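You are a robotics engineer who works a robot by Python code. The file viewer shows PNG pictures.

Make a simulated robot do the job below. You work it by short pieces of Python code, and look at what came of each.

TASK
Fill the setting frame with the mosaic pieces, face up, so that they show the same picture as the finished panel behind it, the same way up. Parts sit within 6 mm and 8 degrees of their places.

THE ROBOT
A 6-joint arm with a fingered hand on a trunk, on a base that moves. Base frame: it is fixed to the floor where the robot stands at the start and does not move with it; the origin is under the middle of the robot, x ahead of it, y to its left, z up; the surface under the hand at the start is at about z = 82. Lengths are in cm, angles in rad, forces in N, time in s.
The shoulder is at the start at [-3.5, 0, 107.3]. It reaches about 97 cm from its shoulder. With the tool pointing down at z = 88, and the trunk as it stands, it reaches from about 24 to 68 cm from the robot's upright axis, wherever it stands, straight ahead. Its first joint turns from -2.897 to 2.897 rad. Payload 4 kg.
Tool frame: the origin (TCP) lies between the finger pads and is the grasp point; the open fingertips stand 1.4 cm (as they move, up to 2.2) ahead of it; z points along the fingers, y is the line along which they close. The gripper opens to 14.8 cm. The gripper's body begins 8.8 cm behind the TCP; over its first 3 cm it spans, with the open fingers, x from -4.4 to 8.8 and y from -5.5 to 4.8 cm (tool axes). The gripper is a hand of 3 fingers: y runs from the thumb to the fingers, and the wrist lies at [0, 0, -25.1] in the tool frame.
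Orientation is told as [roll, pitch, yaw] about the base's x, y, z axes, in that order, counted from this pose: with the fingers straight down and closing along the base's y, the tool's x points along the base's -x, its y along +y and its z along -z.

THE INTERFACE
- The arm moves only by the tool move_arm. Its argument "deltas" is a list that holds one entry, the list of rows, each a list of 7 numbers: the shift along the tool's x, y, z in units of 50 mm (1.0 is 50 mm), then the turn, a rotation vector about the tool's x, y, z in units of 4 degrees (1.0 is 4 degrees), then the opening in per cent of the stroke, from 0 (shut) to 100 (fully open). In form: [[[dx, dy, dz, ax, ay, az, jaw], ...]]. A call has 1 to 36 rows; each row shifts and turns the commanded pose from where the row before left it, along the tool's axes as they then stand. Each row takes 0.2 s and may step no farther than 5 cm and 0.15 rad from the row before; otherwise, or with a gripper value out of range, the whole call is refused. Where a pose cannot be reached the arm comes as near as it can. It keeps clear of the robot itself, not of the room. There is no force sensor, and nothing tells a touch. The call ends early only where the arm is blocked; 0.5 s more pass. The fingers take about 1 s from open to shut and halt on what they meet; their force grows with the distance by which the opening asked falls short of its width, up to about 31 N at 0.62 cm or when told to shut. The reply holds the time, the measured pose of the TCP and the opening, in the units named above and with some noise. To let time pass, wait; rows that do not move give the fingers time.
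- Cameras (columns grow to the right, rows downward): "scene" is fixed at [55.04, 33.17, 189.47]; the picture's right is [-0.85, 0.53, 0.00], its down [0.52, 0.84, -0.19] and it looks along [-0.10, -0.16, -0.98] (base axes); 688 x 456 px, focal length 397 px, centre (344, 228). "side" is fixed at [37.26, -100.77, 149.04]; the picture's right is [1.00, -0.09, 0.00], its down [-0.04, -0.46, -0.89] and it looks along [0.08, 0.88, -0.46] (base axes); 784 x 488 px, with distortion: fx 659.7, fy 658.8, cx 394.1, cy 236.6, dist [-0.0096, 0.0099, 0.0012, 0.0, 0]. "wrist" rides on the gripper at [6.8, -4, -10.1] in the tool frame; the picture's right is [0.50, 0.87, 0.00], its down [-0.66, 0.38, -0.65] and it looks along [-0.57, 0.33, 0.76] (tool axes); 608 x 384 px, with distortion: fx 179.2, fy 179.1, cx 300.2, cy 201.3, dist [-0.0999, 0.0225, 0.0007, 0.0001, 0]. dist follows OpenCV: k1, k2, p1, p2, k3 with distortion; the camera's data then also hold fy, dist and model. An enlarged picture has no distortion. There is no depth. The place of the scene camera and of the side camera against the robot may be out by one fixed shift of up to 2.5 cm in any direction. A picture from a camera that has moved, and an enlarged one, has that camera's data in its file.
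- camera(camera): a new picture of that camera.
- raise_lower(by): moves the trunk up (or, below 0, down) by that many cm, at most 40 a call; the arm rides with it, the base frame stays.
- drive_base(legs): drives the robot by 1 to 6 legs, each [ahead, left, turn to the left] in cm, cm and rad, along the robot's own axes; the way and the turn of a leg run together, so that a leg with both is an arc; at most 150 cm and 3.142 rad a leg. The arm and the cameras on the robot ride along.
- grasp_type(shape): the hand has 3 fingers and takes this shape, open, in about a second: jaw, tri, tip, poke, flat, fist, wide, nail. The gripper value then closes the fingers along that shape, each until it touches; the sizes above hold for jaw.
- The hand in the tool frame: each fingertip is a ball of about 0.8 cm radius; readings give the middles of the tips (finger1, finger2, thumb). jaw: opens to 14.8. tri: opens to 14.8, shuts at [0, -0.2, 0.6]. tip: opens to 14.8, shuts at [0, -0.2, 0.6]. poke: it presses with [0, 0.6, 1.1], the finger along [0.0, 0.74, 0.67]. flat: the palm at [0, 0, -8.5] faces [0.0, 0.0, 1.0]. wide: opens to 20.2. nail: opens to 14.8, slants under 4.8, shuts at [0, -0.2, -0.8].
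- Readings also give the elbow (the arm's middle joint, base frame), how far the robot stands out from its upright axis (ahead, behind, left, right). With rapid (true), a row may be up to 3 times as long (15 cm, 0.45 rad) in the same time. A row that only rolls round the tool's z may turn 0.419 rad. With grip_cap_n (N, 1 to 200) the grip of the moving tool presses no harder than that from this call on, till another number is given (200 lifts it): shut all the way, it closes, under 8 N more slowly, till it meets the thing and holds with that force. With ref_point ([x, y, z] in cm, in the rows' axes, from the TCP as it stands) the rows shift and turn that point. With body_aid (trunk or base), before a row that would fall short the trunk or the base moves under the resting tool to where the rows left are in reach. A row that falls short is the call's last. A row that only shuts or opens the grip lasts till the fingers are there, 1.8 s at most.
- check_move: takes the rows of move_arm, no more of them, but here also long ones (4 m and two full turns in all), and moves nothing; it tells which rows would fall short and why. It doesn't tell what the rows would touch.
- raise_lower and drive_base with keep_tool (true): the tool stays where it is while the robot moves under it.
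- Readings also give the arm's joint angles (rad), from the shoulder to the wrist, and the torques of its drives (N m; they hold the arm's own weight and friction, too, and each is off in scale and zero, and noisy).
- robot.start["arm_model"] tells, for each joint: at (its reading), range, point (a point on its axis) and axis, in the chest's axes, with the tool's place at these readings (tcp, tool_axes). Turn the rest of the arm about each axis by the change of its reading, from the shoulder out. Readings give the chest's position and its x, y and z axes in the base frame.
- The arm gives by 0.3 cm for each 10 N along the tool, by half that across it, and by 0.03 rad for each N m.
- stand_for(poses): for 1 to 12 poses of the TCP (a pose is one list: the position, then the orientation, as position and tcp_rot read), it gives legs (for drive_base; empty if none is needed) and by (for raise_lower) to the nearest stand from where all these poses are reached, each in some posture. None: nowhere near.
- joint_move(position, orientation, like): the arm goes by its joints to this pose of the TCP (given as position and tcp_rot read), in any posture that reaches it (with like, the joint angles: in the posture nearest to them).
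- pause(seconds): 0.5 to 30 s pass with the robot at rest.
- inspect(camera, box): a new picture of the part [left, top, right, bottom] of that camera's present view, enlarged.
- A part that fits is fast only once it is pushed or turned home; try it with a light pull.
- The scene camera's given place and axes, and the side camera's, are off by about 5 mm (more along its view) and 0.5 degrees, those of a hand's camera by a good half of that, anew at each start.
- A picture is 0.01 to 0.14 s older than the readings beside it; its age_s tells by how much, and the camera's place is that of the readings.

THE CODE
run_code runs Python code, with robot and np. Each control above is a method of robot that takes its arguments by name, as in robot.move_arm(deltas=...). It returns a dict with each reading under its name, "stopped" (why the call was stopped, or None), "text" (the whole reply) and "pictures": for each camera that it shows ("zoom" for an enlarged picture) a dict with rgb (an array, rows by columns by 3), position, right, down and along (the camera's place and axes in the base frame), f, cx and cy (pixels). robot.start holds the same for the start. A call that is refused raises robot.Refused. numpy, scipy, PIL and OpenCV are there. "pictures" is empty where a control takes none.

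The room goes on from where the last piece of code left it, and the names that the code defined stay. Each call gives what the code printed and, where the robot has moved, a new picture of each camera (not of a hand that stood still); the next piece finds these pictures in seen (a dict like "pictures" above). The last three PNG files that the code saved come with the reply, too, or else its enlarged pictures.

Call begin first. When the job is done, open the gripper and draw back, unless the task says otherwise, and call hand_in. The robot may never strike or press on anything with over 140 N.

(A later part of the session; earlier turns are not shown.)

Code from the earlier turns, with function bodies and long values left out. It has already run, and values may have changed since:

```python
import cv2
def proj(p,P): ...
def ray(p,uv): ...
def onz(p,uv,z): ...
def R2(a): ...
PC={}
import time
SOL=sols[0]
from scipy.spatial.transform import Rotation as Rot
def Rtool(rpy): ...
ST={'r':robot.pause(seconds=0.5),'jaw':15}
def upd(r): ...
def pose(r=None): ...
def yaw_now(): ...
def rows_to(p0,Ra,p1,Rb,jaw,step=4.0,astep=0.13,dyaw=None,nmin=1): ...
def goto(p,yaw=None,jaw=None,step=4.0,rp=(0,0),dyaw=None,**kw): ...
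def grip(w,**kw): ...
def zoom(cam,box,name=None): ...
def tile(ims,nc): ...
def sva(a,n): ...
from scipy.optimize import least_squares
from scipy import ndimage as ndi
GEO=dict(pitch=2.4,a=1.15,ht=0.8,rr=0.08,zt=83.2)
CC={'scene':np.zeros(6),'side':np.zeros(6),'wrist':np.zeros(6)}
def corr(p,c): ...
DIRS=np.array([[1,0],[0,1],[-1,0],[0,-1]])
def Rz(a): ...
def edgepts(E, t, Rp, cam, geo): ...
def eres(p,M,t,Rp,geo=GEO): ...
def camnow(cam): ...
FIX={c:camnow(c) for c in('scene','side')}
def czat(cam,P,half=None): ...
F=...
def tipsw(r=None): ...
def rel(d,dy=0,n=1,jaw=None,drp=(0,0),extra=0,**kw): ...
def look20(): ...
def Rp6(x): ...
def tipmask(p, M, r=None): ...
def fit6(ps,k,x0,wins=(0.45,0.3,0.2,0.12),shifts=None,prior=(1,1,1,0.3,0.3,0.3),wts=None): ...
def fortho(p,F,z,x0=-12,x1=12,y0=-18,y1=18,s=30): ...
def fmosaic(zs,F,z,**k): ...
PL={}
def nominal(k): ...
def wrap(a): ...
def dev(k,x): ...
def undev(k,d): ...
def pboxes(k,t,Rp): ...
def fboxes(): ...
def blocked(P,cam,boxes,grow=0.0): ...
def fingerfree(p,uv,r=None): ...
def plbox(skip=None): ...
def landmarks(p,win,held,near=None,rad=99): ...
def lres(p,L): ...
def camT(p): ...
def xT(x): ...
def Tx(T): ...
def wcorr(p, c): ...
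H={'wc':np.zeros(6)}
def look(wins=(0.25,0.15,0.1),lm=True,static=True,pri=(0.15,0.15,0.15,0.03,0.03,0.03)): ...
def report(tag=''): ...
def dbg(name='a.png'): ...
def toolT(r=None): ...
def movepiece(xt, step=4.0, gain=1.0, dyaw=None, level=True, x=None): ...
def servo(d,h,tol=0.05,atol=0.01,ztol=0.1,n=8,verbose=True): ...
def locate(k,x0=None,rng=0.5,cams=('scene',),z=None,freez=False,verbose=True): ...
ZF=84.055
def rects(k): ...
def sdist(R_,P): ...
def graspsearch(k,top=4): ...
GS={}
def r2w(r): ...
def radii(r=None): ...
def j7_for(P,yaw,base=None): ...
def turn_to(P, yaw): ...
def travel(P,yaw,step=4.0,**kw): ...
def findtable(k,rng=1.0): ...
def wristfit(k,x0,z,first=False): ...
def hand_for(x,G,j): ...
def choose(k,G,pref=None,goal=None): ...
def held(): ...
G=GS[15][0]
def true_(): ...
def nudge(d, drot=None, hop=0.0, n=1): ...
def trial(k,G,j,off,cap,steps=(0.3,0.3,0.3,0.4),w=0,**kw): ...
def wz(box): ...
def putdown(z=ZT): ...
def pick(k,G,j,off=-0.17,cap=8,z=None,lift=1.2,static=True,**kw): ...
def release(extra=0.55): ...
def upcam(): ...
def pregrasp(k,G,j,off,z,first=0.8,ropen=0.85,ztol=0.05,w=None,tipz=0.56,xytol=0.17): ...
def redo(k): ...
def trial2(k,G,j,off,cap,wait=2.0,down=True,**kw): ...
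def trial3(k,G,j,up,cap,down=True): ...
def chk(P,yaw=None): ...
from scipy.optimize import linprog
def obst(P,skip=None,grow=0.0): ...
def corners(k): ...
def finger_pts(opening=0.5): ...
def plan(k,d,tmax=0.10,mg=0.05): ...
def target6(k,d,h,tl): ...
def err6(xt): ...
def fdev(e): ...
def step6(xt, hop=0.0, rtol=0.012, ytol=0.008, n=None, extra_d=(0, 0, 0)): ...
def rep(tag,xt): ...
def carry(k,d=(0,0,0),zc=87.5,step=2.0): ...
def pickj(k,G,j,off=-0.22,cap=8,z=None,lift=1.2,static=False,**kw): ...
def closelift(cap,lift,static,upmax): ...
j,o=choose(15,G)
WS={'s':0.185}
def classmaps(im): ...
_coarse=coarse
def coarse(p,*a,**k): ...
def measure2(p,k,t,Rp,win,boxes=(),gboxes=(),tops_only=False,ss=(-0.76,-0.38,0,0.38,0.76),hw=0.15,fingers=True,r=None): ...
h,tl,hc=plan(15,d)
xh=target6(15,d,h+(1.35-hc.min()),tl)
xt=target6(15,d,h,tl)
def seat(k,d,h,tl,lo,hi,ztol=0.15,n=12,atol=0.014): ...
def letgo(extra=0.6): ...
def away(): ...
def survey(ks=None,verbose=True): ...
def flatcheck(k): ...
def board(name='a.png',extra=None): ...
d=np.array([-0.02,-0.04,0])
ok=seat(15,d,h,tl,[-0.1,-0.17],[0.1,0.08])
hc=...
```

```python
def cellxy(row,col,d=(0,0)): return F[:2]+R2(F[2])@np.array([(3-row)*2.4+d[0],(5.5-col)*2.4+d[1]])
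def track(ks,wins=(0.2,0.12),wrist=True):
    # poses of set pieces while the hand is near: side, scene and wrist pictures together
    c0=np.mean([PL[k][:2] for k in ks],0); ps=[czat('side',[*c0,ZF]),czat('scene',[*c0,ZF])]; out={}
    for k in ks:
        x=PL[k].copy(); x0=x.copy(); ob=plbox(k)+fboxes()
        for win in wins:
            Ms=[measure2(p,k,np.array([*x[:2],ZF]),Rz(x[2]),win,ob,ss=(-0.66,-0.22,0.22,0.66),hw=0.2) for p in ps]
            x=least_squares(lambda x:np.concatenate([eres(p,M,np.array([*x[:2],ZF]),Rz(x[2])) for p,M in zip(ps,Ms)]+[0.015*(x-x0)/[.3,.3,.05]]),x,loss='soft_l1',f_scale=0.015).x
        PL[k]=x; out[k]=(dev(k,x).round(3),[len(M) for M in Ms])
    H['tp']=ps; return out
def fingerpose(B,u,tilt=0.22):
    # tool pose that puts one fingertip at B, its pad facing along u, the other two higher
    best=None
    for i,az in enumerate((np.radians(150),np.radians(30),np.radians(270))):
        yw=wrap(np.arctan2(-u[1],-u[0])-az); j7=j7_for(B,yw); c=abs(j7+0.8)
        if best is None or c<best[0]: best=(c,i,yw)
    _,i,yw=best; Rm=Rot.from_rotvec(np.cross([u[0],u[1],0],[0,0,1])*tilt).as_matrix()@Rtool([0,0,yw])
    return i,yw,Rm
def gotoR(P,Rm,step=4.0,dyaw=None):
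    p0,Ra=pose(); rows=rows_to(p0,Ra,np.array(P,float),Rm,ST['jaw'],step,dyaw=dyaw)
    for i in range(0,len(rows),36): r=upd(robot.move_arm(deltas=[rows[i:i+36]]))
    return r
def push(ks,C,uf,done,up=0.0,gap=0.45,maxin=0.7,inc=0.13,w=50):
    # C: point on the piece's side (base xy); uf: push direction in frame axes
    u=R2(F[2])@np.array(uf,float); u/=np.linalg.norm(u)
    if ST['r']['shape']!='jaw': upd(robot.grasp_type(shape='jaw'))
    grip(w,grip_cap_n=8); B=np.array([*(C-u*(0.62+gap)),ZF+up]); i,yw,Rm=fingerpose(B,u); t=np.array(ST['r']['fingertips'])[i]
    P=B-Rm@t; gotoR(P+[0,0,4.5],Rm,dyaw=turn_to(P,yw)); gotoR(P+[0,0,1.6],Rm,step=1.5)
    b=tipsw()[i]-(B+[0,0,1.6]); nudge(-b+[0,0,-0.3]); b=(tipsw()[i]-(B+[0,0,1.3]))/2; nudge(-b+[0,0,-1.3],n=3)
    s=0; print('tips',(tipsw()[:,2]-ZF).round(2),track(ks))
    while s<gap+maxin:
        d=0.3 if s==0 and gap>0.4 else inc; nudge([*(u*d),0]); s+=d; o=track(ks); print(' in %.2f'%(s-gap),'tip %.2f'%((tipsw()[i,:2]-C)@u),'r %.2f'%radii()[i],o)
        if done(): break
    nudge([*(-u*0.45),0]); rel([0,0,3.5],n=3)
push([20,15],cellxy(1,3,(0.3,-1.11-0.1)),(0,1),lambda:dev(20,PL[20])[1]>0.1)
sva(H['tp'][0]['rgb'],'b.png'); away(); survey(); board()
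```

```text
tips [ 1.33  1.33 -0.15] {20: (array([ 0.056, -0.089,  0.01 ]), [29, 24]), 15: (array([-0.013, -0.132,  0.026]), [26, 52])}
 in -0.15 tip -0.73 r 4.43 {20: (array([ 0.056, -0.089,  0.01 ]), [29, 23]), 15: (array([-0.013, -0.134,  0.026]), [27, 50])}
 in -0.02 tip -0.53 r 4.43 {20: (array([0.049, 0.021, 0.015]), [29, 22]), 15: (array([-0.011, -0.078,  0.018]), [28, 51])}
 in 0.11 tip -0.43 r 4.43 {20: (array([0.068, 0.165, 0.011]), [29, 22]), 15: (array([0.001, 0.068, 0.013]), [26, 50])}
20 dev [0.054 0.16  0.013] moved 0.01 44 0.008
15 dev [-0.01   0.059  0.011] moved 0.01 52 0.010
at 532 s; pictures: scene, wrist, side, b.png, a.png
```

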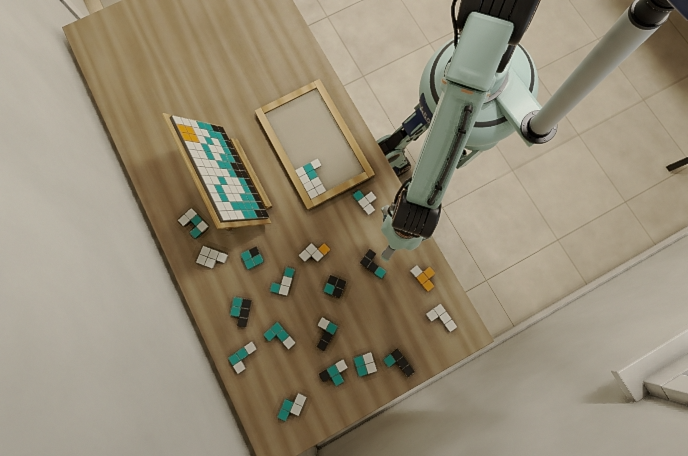

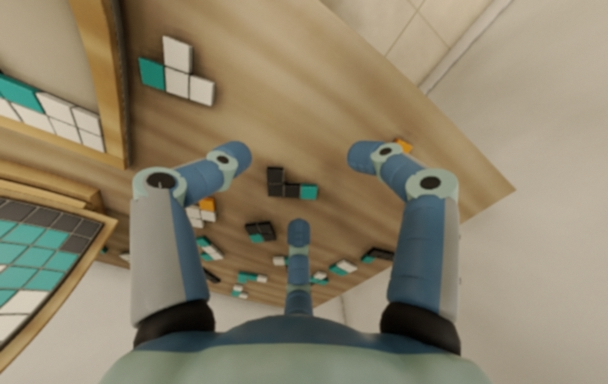

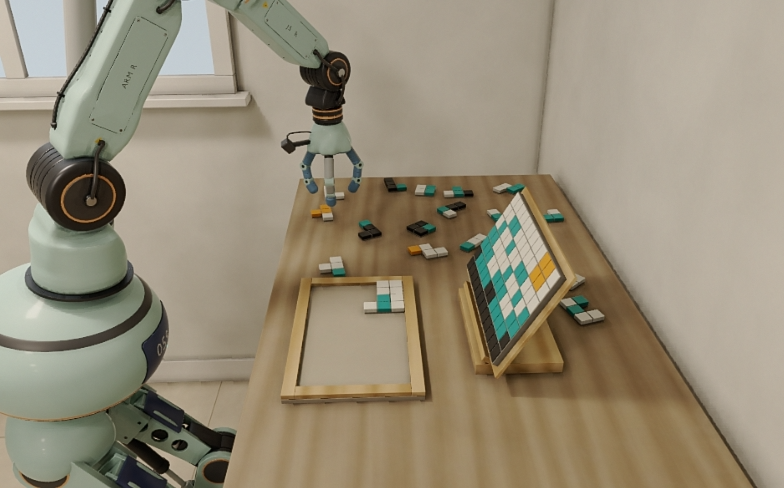

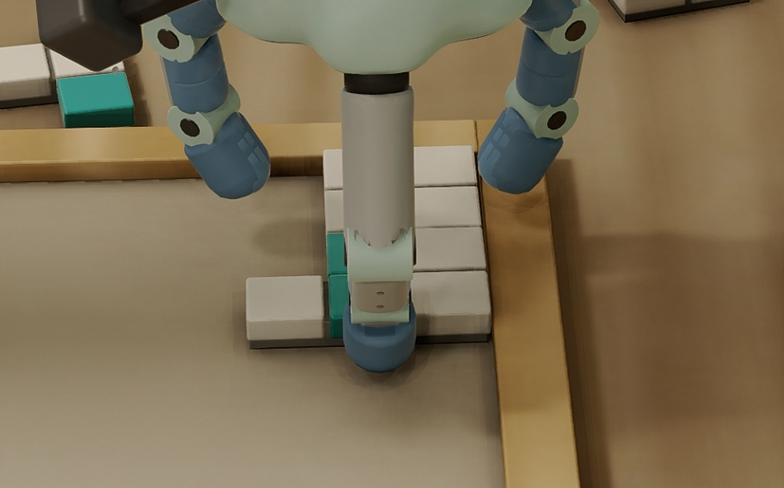

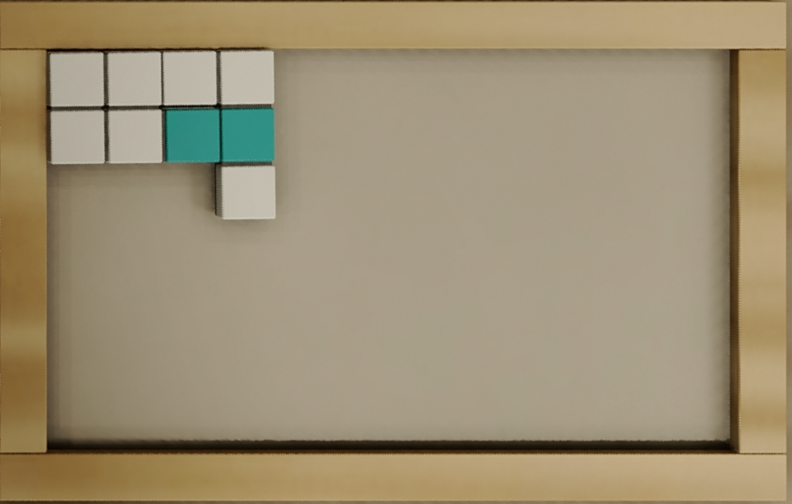

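```python
GAP=0.10
own={c:k for k,(q,cs) in SOL.items() for c in cs}
ADJ=[{k:(set(),set()) for k in PC} for a in range(2)]
for c,k in own.items():
    for a in range(2):
        for s,i in((1,0),(-1,1)):
            n_=list(c); n_[a]+=s; j_=own.get(tuple(n_),0)
            if j_!=k: ADJ[a][k][i].add(j_)
WIDE={3,4,5,7,11,12,15}
for k in PC:
    if k not in GS:
        gsr=graspsearch(k,24); GS[k]=[]
        for o in gsr:
            if all(abs((o[2]-p_[2]+60)%120-60)>12 for p_ in GS[k]): GS[k].append(o)
def fingercells(k,G):
    q,cs=SOL[k]; c=np.array(cs).mean(0); out=[]
    for i in range(3):
        a_=np.radians(G[2]+120*i); u=np.array([np.cos(a_),np.sin(a_)]); v=np.array([-u[1],u[0]]); s=set()
        for rr_,ll in((0.1,0.45),(0.1,-0.45),(0.7,0.3),(0.7,-0.3)):
            p_=R2(q*np.pi/2)@(G[1]+(G[3][i]+rr_)*u+ll*v)/2.4+c; s.add(own.get(tuple(int(round(x)) for x in p_),0))
        out.append(s-{k})
    return out
GW={k:[g for g in GS[k] if g[0]<1.7][:4] for k in WIDE}
for k in (7,11,12): GW[k]=[(1.1,0.2*np.array([np.cos(np.radians(t+180)),np.sin(np.radians(t+180))])*-1*-1,t,np.array([3.3,3.56,3.56])) for t in (0,90,180,270)]
FC={k:[fingercells(k,g) for g in GW[k]] for k in WIDE}
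def axis_lp(order,a,fixed={}):
    n=len(order); ix={k:i for i,k in enumerate(order)}; A=[];b=[]; bounds=[(-0.3,0.3)]*n+[(None,1.0)]*n+[(-1.0,None)]*n+[(0,None)]*n+[(0,None)]*n
    def row(d,v):
        r_=np.zeros(5*n)
        for i,x in d: r_[i]+=x
        A.append(r_); b.append(v)
    c=np.zeros(5*n)
    for k in order:
        i=ix[k]
        if k in fixed: bounds[i]=fixed[k]
        for j_ in ADJ[a][k][0]:
            if j_==0: row([(n+i,1)],GAP)
            elif ix[j_]<i: row([(n+i,1),(ix[j_],-1)],GAP)
        for j_ in ADJ[a][k][1]:
            if j_==0: row([(2*n+i,-1)],GAP)
            elif ix[j_]<i: row([(2*n+i,-1),(ix[j_],1)],GAP)
        row([(i,1),(n+i,-1)],0); row([(i,-1),(2*n+i,1)],0)
        for c0,sl in((0.36+0.2*2.2,2.2),(0.17+0.3*1.0,1.0),(0.07+0.4*0.45,0.45),(0.6*0.1,0.1)): row([(3*n+i,-1),(n+i,-sl),(2*n+i,sl)],-c0)
        row([(i,1),(4*n+i,-1)],0); row([(i,-1),(4*n+i,-1)],0)
        c[3*n+i]=0 if k in fixed else (2.0 if k in WIDE else 1.0); c[4*n+i]=0.02
    s=linprog(c,A_ub=np.array(A),b_ub=b,bounds=bounds); return s.fun,s.x[:n],s.x[n:2*n]-s.x[2*n:3*n]
def ocost(order,det=False):
    r_=[axis_lp(order,a,{20:(-.3,.3),15:(-.3,.3)}) for a in range(2)]; c=r_[0][0]+r_[1][0]; fb={}
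    for i,k in enumerate(order):
        if k in WIDE and k!=15:
            S_=set(order[:i])|{0}; fb[k]=min(sum(1 for s in f if s&S_) for f in FC[k]); c+=[0,0.03,0.12,0.7][fb[k]]
    return (c,r_,fb) if det else c
rs_=np.random.default_rng(1); best=None; t0=time.time()
for start in ([11,6,12,1,3,19,17,13,5,16,9,14,4,18,2,7,10,8],[11,12,3,6,1,5,17,19,16,9,4,7,14,13,18,2,10,8]):
    cur=[20,15]+start; cc0=ocost(cur)
    for it in range(2500):
        o=cur.copy(); i,j_=rs_.integers(2,20,2); o.insert(j_,o.pop(i)); c=ocost(o)
        if c<cc0-0.04*(1-it/2500)*np.log(rs_.random()): cur,cc0=o,c
        if best is None or cc0<best[0]: best=(cc0,cur.copy())
    print(cc0,cur,time.time()-t0)
c,r_,fb=ocost(best[1],True); print(c,fb)
for i,k in enumerate(best[1]): print(k,'target',round(r_[0][1][i],2),round(r_[1][1][i],2),'room',round(min(r_[0][2][i],.6),2),round(min(r_[1][2][i],.6),2))
```

```text
2.529499999999999 [20, 15, 11, 16, 9, 12, 14, 5, 6, 17, 1, 7, 18, 19, 3, 13, 10, 2, 4, 8] 19.903594493865967
2.529499999999999 [20, 15, 11, 16, 12, 9, 18, 14, 5, 7, 17, 6, 19, 13, 1, 3, 2, 10, 4, 8] 38.76899790763855
2.5294999999999987 {12: 2, 11: 1, 3: 2, 5: 1, 7: 1, 4: 2}
20 target 0.1 0.17 room 0.6 0.6
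15 target 0.1 0.07 room 0.6 0.03
12 target -0.1 0.07 room 0.6 0.6
11 target 0.1 0.07 room 0.6 0.6
6 target -0.0 0.07 room 0.4 0.13
1 target 0.2 0.17 room 0.6 0.6
16 target -0.1 -0.0 room 0.6 0.6
9 target -0.1 -0.0 room 0.6 0.6
14 target -0.1 -0.02 room 0.6 0.6
18 target 0.1 0.27 room 0.6 0.6
3 target -0.0 0.17 room 0.4 0.6
5 target -0.2 0.08 room 0.6 0.2
17 target -0.2 -0.0 room 0.6 0.28
7 target -0.2 -0.02 room 0.6 0.6
19 target -0.0 -0.1 room 0.4 0.6
2 target -0.3 -0.02 room 0.6 0.6
10 target -0.1 -0.0 room 0.6 0.4
13 target 0.1 -0.02 room 0.5 0.57
4 target 0.1 -0.02 room 0.6 0.5
8 target -0.0 -0.0 room 0.4 0.4
at 532 s; pictures: none, as the robot has not moved
```

```python
travel([42,22,105],-0.5)
print(ST['r']['chest position'],ST['r']['chest axes'])
r=upd(robot.raise_lower(by=-8)); print(r['text'])
for P in ([68,10,83],[72,10,83],[76,10,83]): print(P,chk(P)[:110])
zoom('side',[0,200,330,488],'a.png')
```

```text
[-6.54, 0.07, 107.74] [[0.9857, 0.0, -0.1684], [0.0, 1.0, 0.0], [0.1684, 0.0, 0.9857]]
clock: 534.3
position: [41.64, 21.74, 96.86]
tcp_rot: [0.006, 0.002, -0.497]
width: 7.4
shape: jaw
fingertips: [[3.82, 2.25, 0.54], [-3.88, 2.21, 0.53], [-0.07, -4.55, 0.59]]
joint angles: [-0.492, 0.206, 0.0, 1.625, -0.096, 1.134, -0.552]
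joint torques: [-0.88, -15.7, 0.36, -7.0, 0.17, -0.08, 0.02]
elbow: [13.12, 5.28, 133.04]
trunk travel left (down, up): [-14.5, 17.2]
robot x, y, heading: [0.08, -0.09, 0.005]
stands out: [49.5, 31.6, 33.2, 26.0]
chest position: [-6.74, -0.07, 100.39]
chest axes: [[0.9804, 0.0, -0.1971], [0.0, 1.0, 0.0], [0.1971, 0.0, 0.9804]]
[68, 10, 83] would fall short: row 1 (row 1: the arm is stretched; short by 1.0 cm and 0.0 rad; the last pose is in reach w
[72, 10, 83] would fall short: row 1 (row 1: the arm is stretched; short by 6.2 cm and 0.0 rad; no clear posture reaches th
[76, 10, 83] would fall short: row 1 (row 1: the arm is stretched; short by 10.9 cm and 0.0 rad; no clear posture reaches t
at 534 s; pictures: scene, wrist, side, a.png
```

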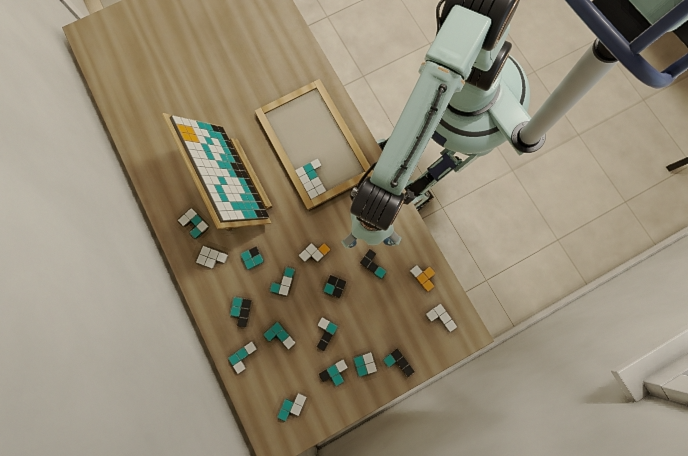

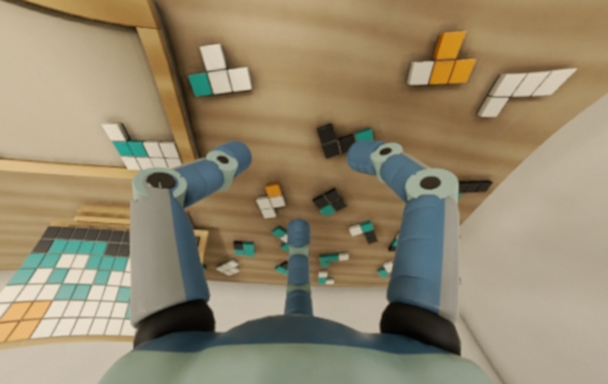

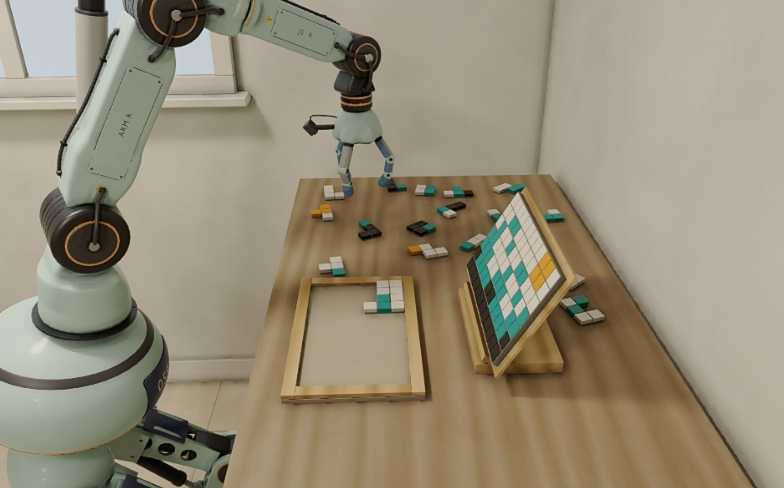

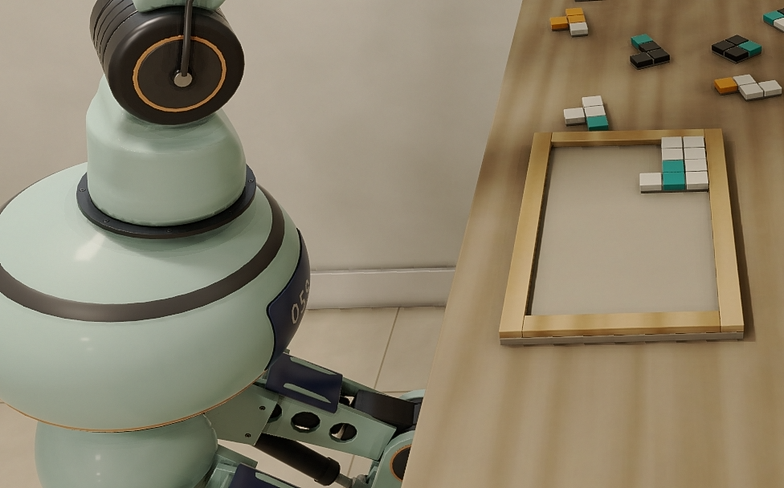

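```python
upd(robot.raise_lower(by=8)); grip(10)
travel([36,-20,104],0.3); travel([9,-42,100],0.3)
p0,Ra=pose(); print(robot.check_move(deltas=[[[*map(float,Ra.T@np.array([0,0,-30.])/5),0,0,0,10]]])['text'])
goto([9,-42,70],0.3,step=3); grip(60); zoom('wrist',[0,0,608,384],'a.png')
s=FIX['side']; rr_=ray(s,[[166,335]])[0]; print([s['position']+rr_*(yy-s['position'][1])/rr_[1] for yy in (0,3)])
```

```text
would fall short: row 1 (row 1: joint 6 at its end (1 is at the shoulder); short by 15.0 cm and 0.017 rad; another posture of the arm reaches the last pose; with body_aid the robot looks for a place from which the rows are in reach)
fingertips at the last pose, as now bent (base frame): [[17.2, -33.8, 71.0], [19.8, -32.9, 71.0], [19.2, -35.5, 71.0]]
[array([ 5.65 ,  0.   , 77.806]), array([ 4.692,  3.   , 75.721])]
at 544 s; pictures: scene, wrist, side, a.png
```

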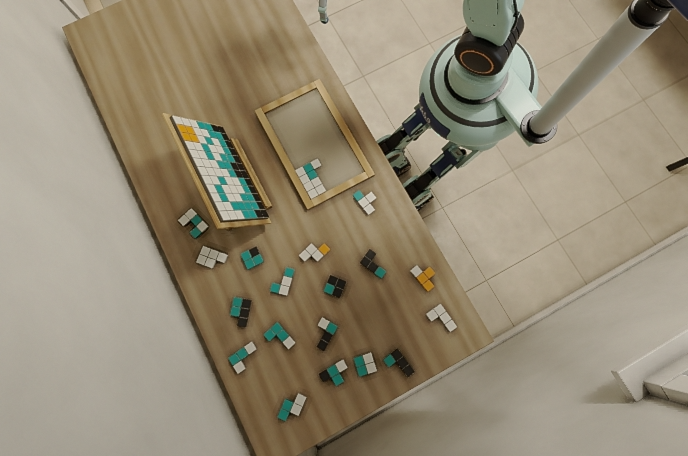

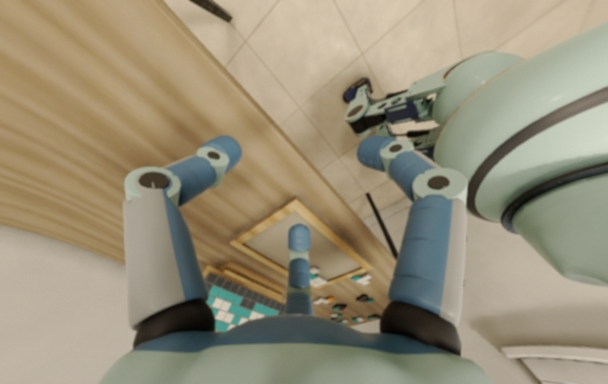

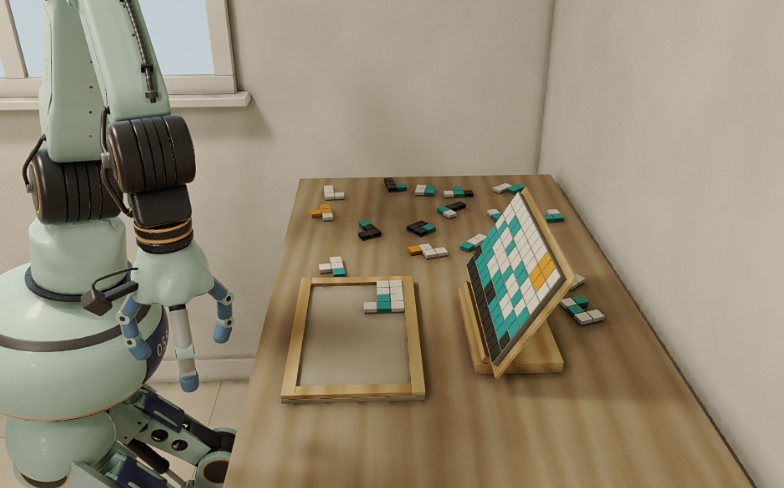

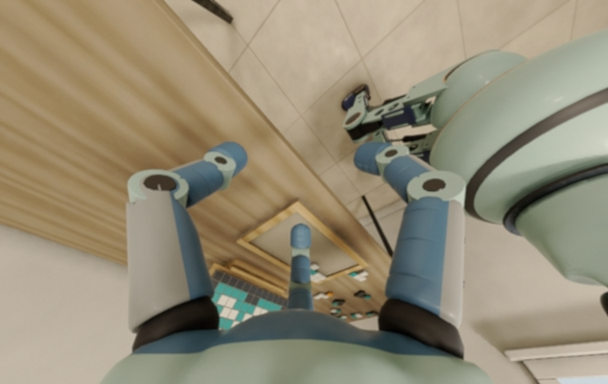

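```python
print(ST['r']['text'])
_goto=goto
class Short(Exception): pass
def goto(p,*a,**k):
    r=_goto(p,*a,**k)
    if np.linalg.norm(np.array(r['position'])-np.array(p,float))>1.2: raise Short(str(p)+' -> '+r['text'][:400])
    return r
c=camnow('wrist'); print(onz(c,[[232,20],[368,193]],0))
```

```text
clock: 543.5
position: [18.35, -34.55, 98.98]
tcp_rot: [-0.003, 0.02, 0.287]
width: 8.79
shape: jaw
fingertips: [[4.49, 2.61, 0.6], [-4.49, 2.66, 0.53], [-0.02, -5.18, 0.58]]
joint angles: [1.063, 0.131, 0.0, 2.04, 0.164, 0.895, -3.016]
joint torques: [1.94, -12.33, 0.27, -6.52, 0.08, -0.05, 0.03]
elbow: [6.97, -7.47, 142.74]
joints allow a turn about the tool's z of: [5.934, 0.0]
trunk travel left (down, up): [-22.5, 9.2]
robot x, y, heading: [0.08, -0.09, 0.005]
stands out: [26.0, 30.2, 33.2, 42.6]
chest position: [-6.33, -0.06, 107.82]
chest axes: [[0.9857, 0.0, -0.1683], [0.0, 1.0, 0.0], [0.1683, 0.0, 0.9857]]
[[ 24.11  -72.629  -0.   ]
 [ 31.654  56.706   0.   ]]
at 544 s; pictures: none, as the robot has not moved
```

```python
goto([28,-25,103],-0.6); travel([38,0,103],-0.6)
r=upd(robot.drive_base(legs=[[8,16,0]])); print(r['text'])
travel([42,-2,88.5],-0.6); upd(robot.pause(seconds=0.5))
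def register(win=(0.6,0.35,0.2,0.1)):
    ww=[wz([150,20,450,210]),wz([60,60,540,363])]; c=np.concatenate([H['wc'][:3],np.zeros(3)]); c0=c.copy()
    for w_ in win:
        Ls=[landmarks(wcorr(p,c),w_,[],pose()[0],14) for p in ww]
        c=least_squares(lambda c:np.concatenate([lres(wcorr(p,c),L) for p,L in zip(ww,Ls)]+[0.015*(c-c0)/[.5,.5,.1,.003,.003,.02]]),c,loss='soft_l1',f_scale=0.015).x
    e=np.concatenate([lres(wcorr(p,c),L) for p,L in zip(ww,Ls)]); print('register',c,len(e),np.median(np.abs(e))*1.5); return c,ww
H['wc']=np.zeros(6); c,ww=register()
sva(fortho(ww[1],F,ZF,s=20)[0],'a.png')
```

```text
clock: 549.3
position: [46.22, 15.92, 102.95]
tcp_rot: [-0.002, 0.001, -0.598]
width: 8.82
shape: jaw
fingertips: [[4.49, 2.61, 0.6], [-4.49, 2.66, 0.53], [-0.02, -5.18, 0.58]]
joint angles: [0.002, 0.019, 0.0, 1.953, -0.002, 1.002, -0.972]
joint torques: [0.49, -12.72, 0.36, -6.6, 0.21, -0.07, -0.02]
elbow: [15.1, 16.36, 143.41]
trunk travel left (down, up): [-22.6, 9.1]
robot x, y, heading: [7.92, 15.71, 0.003]
stands out: [46.4, 30.2, 33.1, 26.0]
chest position: [1.43, 15.92, 107.91]
chest axes: [[0.9858, 0.0001, -0.1682], [0.0, 1.0, 0.0006], [0.1682, -0.0006, 0.9858]]
register [-0.019 -0.13  -0.013 -0.002  0.005  0.001] 153 0.01503349529887687
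at 551 s; pictures: scene, wrist, side, a.png
```

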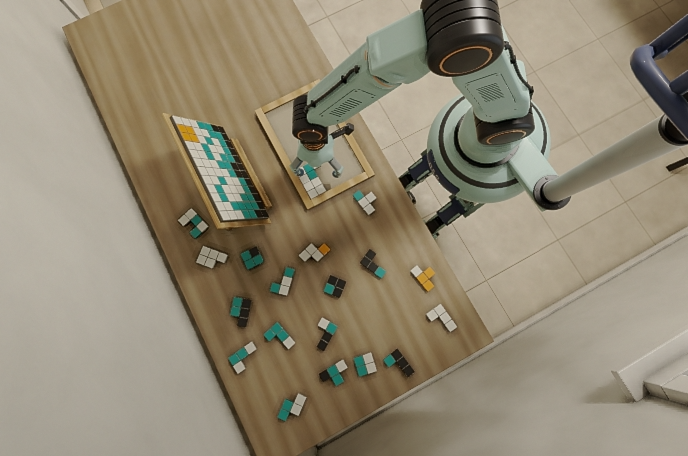

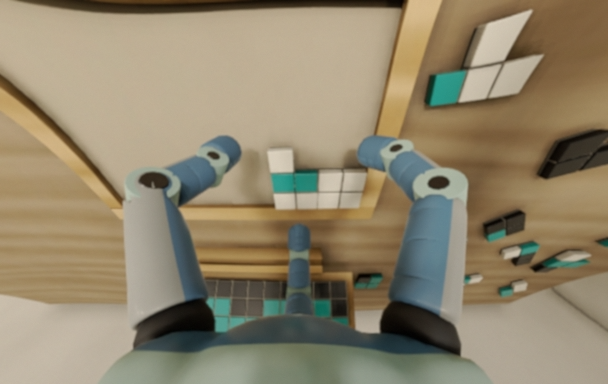

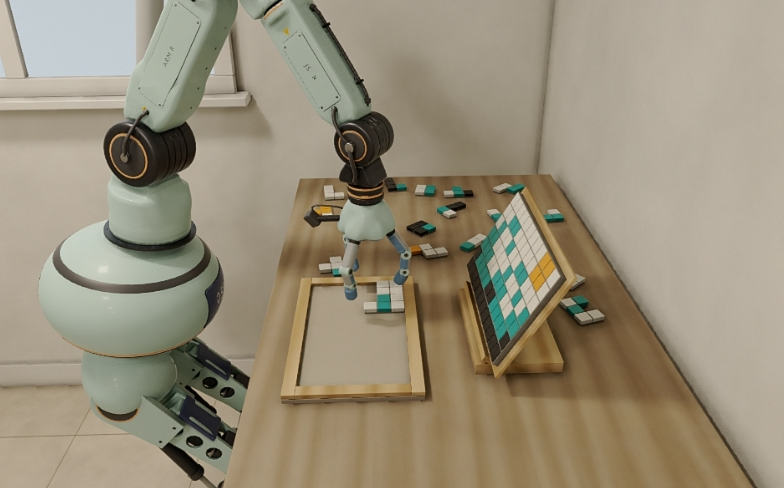

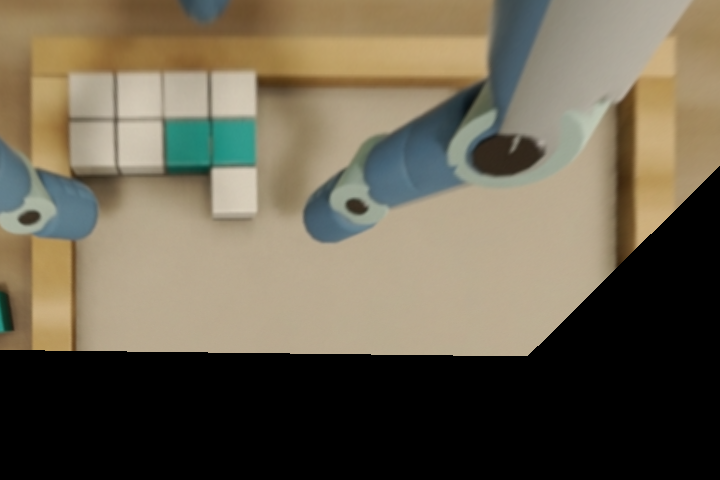

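```python
def outline(k,m=0.04):
    R_=rects(k); pts=[]
    for r_ in R_:
        a,b=r_[2]+m,r_[3]+m
        for s in np.linspace(-1,1,13): pts+=[r_[:2]+[a*s,b],r_[:2]+[a*s,-b],r_[:2]+[a,b*s],r_[:2]+[-a,b*s]]
    pts=np.unique(np.round(pts,3),axis=0); R2_=R_.copy(); R2_[:,2:]+=m-0.002
    return pts[sdist(R2_,pts)[0].min(-1)>0]
OUT={k:outline(k) for k in PC}
def collides(k,d):
    x=undev(k,d); P=OUT[k]@R2(x[2]).T+x[:2]; q=(P-F[:2])@R2(F[2])
    if np.abs(q[:,0]).max()>8.45 or np.abs(q[:,1]).max()>14.45: return True
    for j_,y in PL.items():
        if j_==k or np.linalg.norm(y[:2]-x[:2])>10: continue
        R_=rects(j_); R_[:,2:]+=0.04
        if (sdist(R_,(P-y[:2])@R2(y[2]))[0].min(-1)==0).any(): return True
        R_=rects(k); R_[:,2:]+=0.04
        if (sdist(R_,(OUT[j_]@R2(y[2]).T+y[:2]-x[:2])@R2(x[2]))[0].min(-1)==0).any(): return True
    return False
def room(k,a=0.0,show_=True,L=0.6):
    v=np.arange(-L,L+1e-6,0.05); M=np.array([[not collides(k,[dx,dy,a]) for dy in v] for dx in v])
    D=ndi.distance_transform_edt(np.pad(M,1,mode='edge'))[1:-1,1:-1]*0.05
    if not M.any(): print(k,'no room'); return None
    i=np.unravel_index(np.argmax(np.minimum(D,0.3)-0.05*np.hypot(*np.meshgrid(v,v,indexing='ij'))),D.shape)
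    xs=v[M[:,i[1]]]; ys=v[M[i[0]]]
    if show_: print(k,'room x %.2f..%.2f  y %.2f..%.2f'%(xs.min(),xs.max(),ys.min(),ys.max()),'best',v[i[0]].round(2),v[i[1]].round(2))
    return np.array([v[i[0]],v[i[1]],a]),(xs.min(),xs.max()),(ys.min(),ys.max())
def choose(k,G,goal=None,base2=None):
    x=np.array([*PC[k]['c'],PC[k]['a']]); n=nominal(k) if goal is None else goal; o=[]
    for j in range(3):
        P,yw=hand_for(x,G,j); P2,yw2=hand_for(n,G,j); a,b=j7_for(P,yw),j7_for(P2,yw2,base=base2)
        o.append((j,round(float(yw),2),round(float(yw2),2),round(float(a),2),round(float(b),2)))
    ok=[t for t in o if abs(t[3])<2.7 and abs(t[4])<2.6]
    return min(ok,key=lambda t:abs(t[3]-t[4])+0.3*abs(t[4]))[0],o
def enter(k,de,tmax=0.1,hmin=0.0,nh=2,mg=0.05):
    h,tl,hc=plan(k,np.array(de),tmax,mg); hc=hc+max(hmin-h,0); h=max(h,hmin); xh=target6(k,de,h+(1.4-hc.min()),tl)
    step6(xh); rep('hover',xh)
    for i in range(nh): step6(xh,hop=0.3); rep('hover',xh)
    xt=target6(k,de,h,tl); step6(xt,rtol=0.02); rep('down',xt); return h,tl
def finish(k):
    letgo(); away(); PL[k]=H['xrel'][[0,1,5]]; survey([k]+[j_ for j_ in PL if j_!=k and np.linalg.norm(PL[j_][:2]-PL[k][:2])<12]); ps,hc=flatcheck(k); board(extra=ps[1]['rgb'])
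def away():
    p=pose()[0]; goto([p[0],p[1],max(p[2],89)],yaw_now()); b=ST['r']['robot x, y, heading']; P=[b[0]+32,b[1]+24,93]
    travel(P,wrap(-1.53+np.arctan2(24,35.5)-np.clip(ST['r']['joint angles'][6],-2,2)))
away(); findtable(11); print([(g[2],f) for g,f in zip(GW[11],FC[11])]); room(11)
G11=[g for g,f in zip(GW[11],FC[11]) if sum(1 for s in f if s&{15,20})==1]
for g in G11: print(g,choose(11,g))
```

```text
[(0, [{6}, {1}, {20, 15}]), (90, [{1, 6}, {20}, {6, 15}]), (180, [{1, 20}, {15}, {6}]), (270, [{15}, {6}, {1}])]
11 room x -0.60..0.05  y 0.05..0.60 best -0.2 0.3
(1.1, array([-0.2,  0. ]), 0, array([3.3 , 3.56, 3.56])) (1, [(0, 1.31, 3.08, -2.3, 1.26), (1, -2.87, -1.11, 1.88, -0.83), (2, -0.78, 0.99, -0.21, -2.93)])
(1.1, array([0. , 0.2]), 270, array([3.3 , 3.56, 3.56])) (2, [(0, -0.26, 1.51, -0.73, 2.84), (1, 1.84, -2.68, -2.83, 0.74), (2, -2.35, -0.59, 1.36, -1.35)])
at 555 s; pictures: scene, wrist, side, 1396_zoom.png
```

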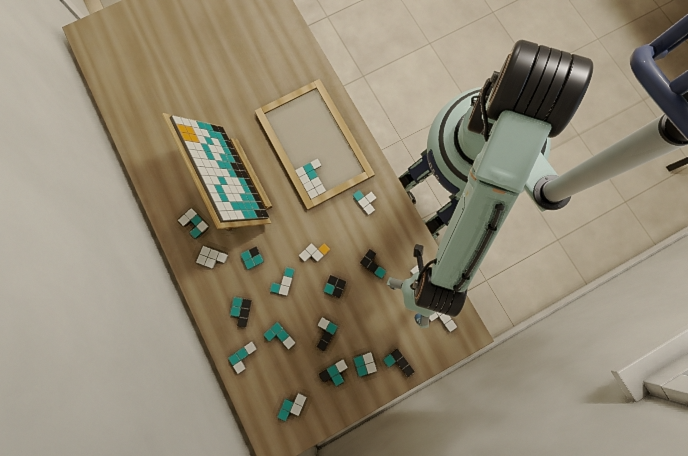

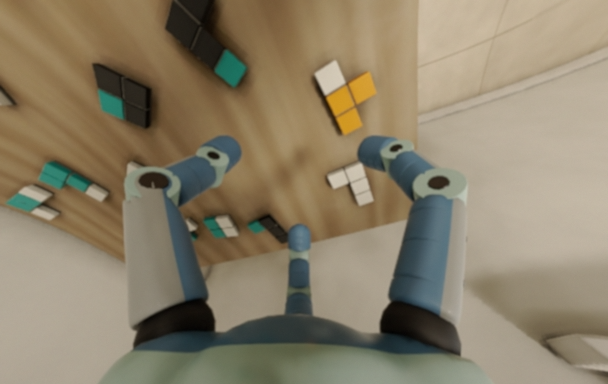

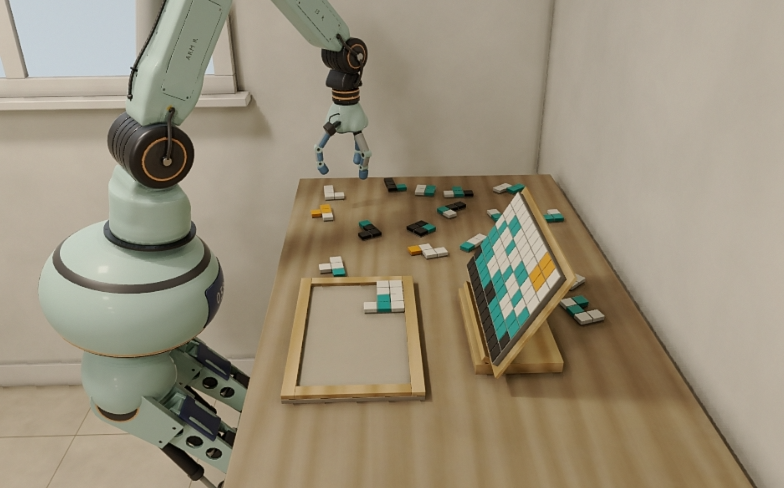

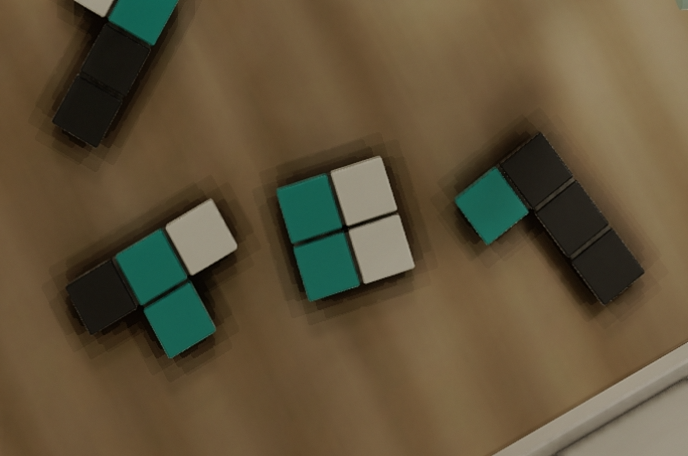

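```python
print('wall foot',onz(FIX['scene'],[[500,343],[688,232],[330,447]],0))
def tclear(k,G,ro=0.85):
    x=np.array([*PC[k]['c'],PC[k]['a']]); P=[]
    for i in range(3):
        a_=np.radians(G[2]+120*i); u=np.array([np.cos(a_),np.sin(a_)])
        P+=[G[1]+(max(G[3])+ro+s)*u for s in(0,0.5)]
    P=np.array(P)@R2(x[2]).T+x[:2]; m_=(9,None)
    for j_,p in PC.items():
        if j_!=k and j_ not in PL: m_=min(m_,(round(float(sdist(rects(j_),(P-p['c'])@R2(p['a']))[0].min()-1.05),2),j_),key=lambda t:t[0])
    return m_
for g in GW[11]: print(g[2],tclear(11,g),choose(11,g))
for k in PC:
    if k not in PL: print(k,[(g[2],round(g[0],1),tclear(k,g)) for g in (GW[k] if k in WIDE else GS[k][:3])])
```

```text
wall foot [[   4.475   84.505    0.   ]
 [-102.547   90.433    0.   ]
 [  93.125   80.877    0.   ]]
0 (-0.51, 9) (1, [(0, 1.31, 3.08, -2.3, 1.26), (1, -2.87, -1.11, 1.88, -0.83), (2, -0.78, 0.99, -0.21, -2.93)])
90 (-0.35, 9) (0, [(0, 2.89, -1.63, 2.4, -0.3), (1, -1.3, 0.46, 0.31, -2.4), (2, 0.79, 2.56, -1.78, 1.79)])
180 (-0.76, 14) (0, [(0, -1.83, -0.06, 0.83, -1.87), (1, 0.27, 2.03, -1.26, 2.32), (2, 2.36, -2.16, 2.93, 0.22)])
270 (0.2, 14) (2, [(0, -0.26, 1.51, -0.73, 2.84), (1, 1.84, -2.68, -2.83, 0.74), (2, -2.35, -0.59, 1.36, -1.35)])
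1 [(60, np.float64(2.0), (6.7, 9)), (0, np.float64(2.0), (4.6, 9)), (35, np.float64(2.2), (2.79, 9))]
2 [(10, np.float64(0.6), (3.38, 3)), (25, np.float64(0.9), (4.58, 3)), (60, np.float64(2.5), (0.49, 6))]
3 [(20, np.float64(0.5), (2.68, 6)), (100, np.float64(0.8), (1.99, 2)), (60, np.float64(1.3), (4.36, 6))]
4 [(20, np.float64(0.5), (1.31, 5)), (100, np.float64(0.8), (1.45, 7)), (60, np.float64(1.3), (3.14, 5))]
5 [(35, np.float64(1.6), (3.56, 4)), (85, np.float64(1.6), (0.77, 4))]
6 [(40, np.float64(0.6), (3.72, 2)), (55, np.float64(0.9), (2.79, 3)), (90, np.float64(2.5), (0.22, 2))]
7 [(0, 1.1, (2.18, 4)), (90, 1.1, (0.57, 4)), (180, 1.1, (1.88, 4)), (270, 1.1, (3.61, 8))]
8 [(110, np.float64(0.6), (4.12, 7)), (95, np.float64(0.9), (4.27, 7)), (60, np.float64(2.5), (1.92, 13))]
9 [(70, np.float64(0.6), (-0.82, 11)), (110, np.float64(0.6), (1.93, 10)), (30, np.float64(1.3), (0.82, 11))]
10 [(70, np.float64(0.6), (3.54, 12)), (85, np.float64(0.9), (3.1, 12)), (0, np.float64(2.5), (3.9, 9))]
11 [(0, 1.1, (-0.51, 9)), (90, 1.1, (-0.35, 9)), (180, 1.1, (-0.76, 14)), (270, 1.1, (0.2, 14))]
12 [(0, 1.1, (2.0, 13)), (90, 1.1, (2.79, 13)), (180, 1.1, (4.06, 16)), (270, 1.1, (3.02, 16))]
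13 [(60, np.float64(2.0), (3.85, 8)), (0, np.float64(2.0), (3.06, 8)), (35, np.float64(2.2), (3.74, 12))]
14 [(40, np.float64(0.6), (3.14, 11)), (55, np.float64(0.9), (1.77, 11)), (90, np.float64(2.5), (-0.45, 11))]
16 [(20, np.float64(0.6), (3.72, 12)), (5, np.float64(0.9), (3.14, 12)), (90, np.float64(2.5), (2.63, 12))]
17 [(40, np.float64(0.6), (8.19, 16)), (80, np.float64(0.6), (7.3, 16)), (0, np.float64(1.3), (9, None))]
18 [(40, np.float64(0.6), (1.51, 19)), (55, np.float64(0.9), (2.14, 19)), (90, np.float64(2.5), (4.7, 19))]
19 [(40, np.float64(0.6), (4.32, 18)), (80, np.float64(0.6), (1.23, 18)), (0, np.float64(1.3), (4.58, 18))]
at 555 s; pictures: none, as the robot has not moved
```

```python
G11=GW[11][3]
if pickj(11,G11,2,ropen=0.7):
    carry(11); h,tl=enter(11,[-0.2,0.25,0],tmax=0.12); dbg()
```

```text
pre 4 [59.015 48.302 -0.251 83.17 ] err [0.091 0.101 0.03 ] radii [4.266 4.107 4.21 ]
held [59.014 48.234 84.4   -0.001  0.008 -0.251] up [-0.297 -0.238 -0.287] r [3.418 3.189 3.24 ] slip [0.01  0.036 0.003 0.    0.001 0.009] [(37, 0.003)]
over dev [-0.03  -0.047 -0.005] h 1.89 (1.87..1.91) tilt [0.005 0.009] slip [-0.  0.  0.] c [-0.02  0.09  0.2 ] [(40, 0.012), (28, 0.022), (7, 0.039), (14, 0.009), (62, 0.03)]
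 up [-0.341 -0.173 -0.304] joints [0.428, 0.297, 0.0, 2.171, 0.134, 0.532, -1.517]
plan h 0.65 slope [ 0.12  -0.024] corners 0.33..0.97
hover err [ 0.096  0.045 -0.16  -0.007] tilt [-0.005 -0.009] slip [ 0.01  0.   -0.02 -0.   -0.   -0.  ] r [3.42 3.11 3.24] [(43, 0.009), (27, 0.02), (11, 0.007), (16, 0.004), (62, 0.022)]
hover err [-0.038  0.004 -0.133 -0.   ] tilt [-0.004  0.001] slip [-0.    0.01 -0.02  0.    0.01  0.01] r [3.41 3.21 3.24] [(42, 0.007), (28, 0.017), (11, 0.023), (13, 0.004), (60, 0.027)]
hover err [-0.005  0.087 -0.138  0.001] tilt [-0.005  0.004] slip [-0.01  0.01  0.01 -0.    0.    0.  ] r [3.41 3.21 3.24] [(49, 0.009), (27, 0.022), (9, 0.011), (14, 0.007), (62, 0.025)]
down err [-0.034 -0.026  0.036  0.001] tilt [-0.005  0.002] slip [-0.   -0.01  0.    0.    0.    0.  ] r [3.41 3.2  3.24] [(42, 0.007), (30, 0.014), (11, 0.012), (11, 0.005), (65, 0.024)]
at 580 s; pictures: scene, wrist, side, a.png
```

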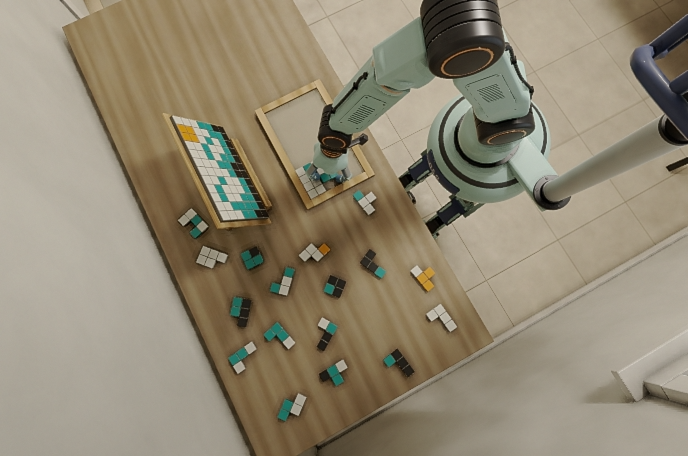

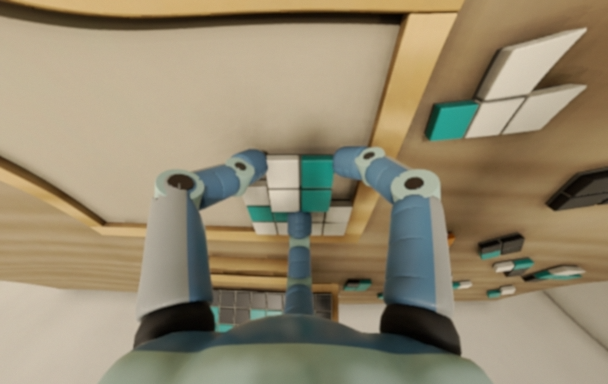

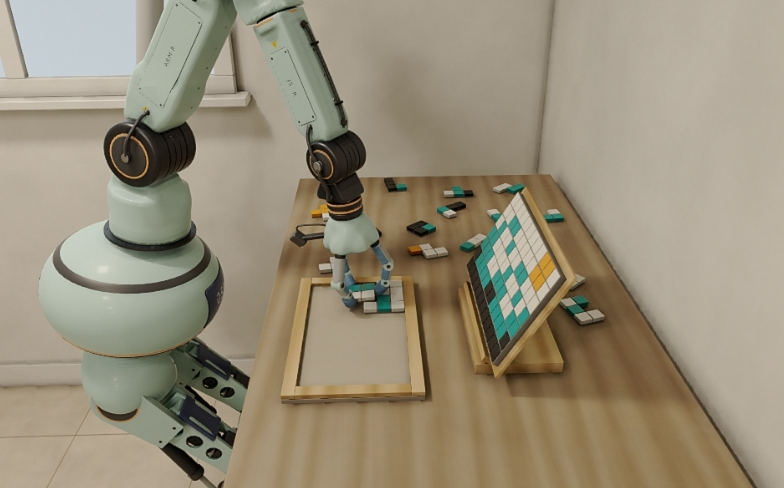

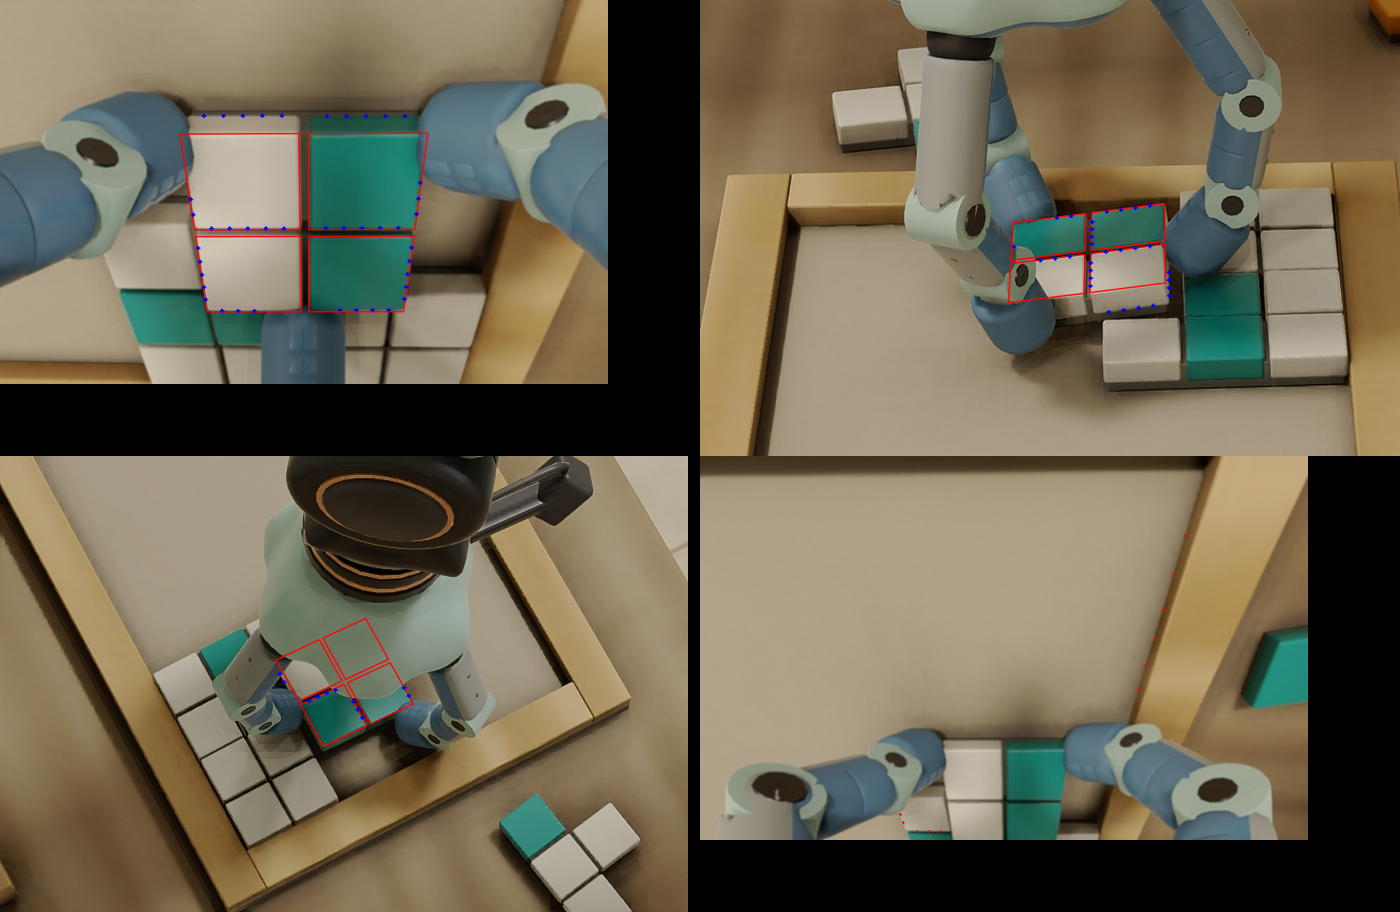

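```python
ok=seat(11,np.array([-0.13,-0.05,0]),h,tl,[-0.25,-0.2],[0.0,0.05],atol=0.025); print(ok)
finish(11)
```

```text
seat err [-0.112  0.052  0.027 -0.003] tilt [-0.007 -0.006] slip [-0.01  0.    0.01 -0.   -0.01 -0.  ] r [3.41 3.2  3.24] [(50, 0.01), (28, 0.016), (9, 0.015), (11, 0.006), (66, 0.031)]
True
11 dev [-0.33   0.008 -0.005] moved 0.03 44 0.019
20 dev [0.052 0.137 0.02 ] moved 0.02 41 0.009
15 dev [-0.018  0.059  0.008] moved 0.01 52 0.012
11 flat? corners 0.00..0.02 [40, 40] [-0.324  0.003 -0.004]
at 587 s; pictures: scene, wrist, side, a.png
```

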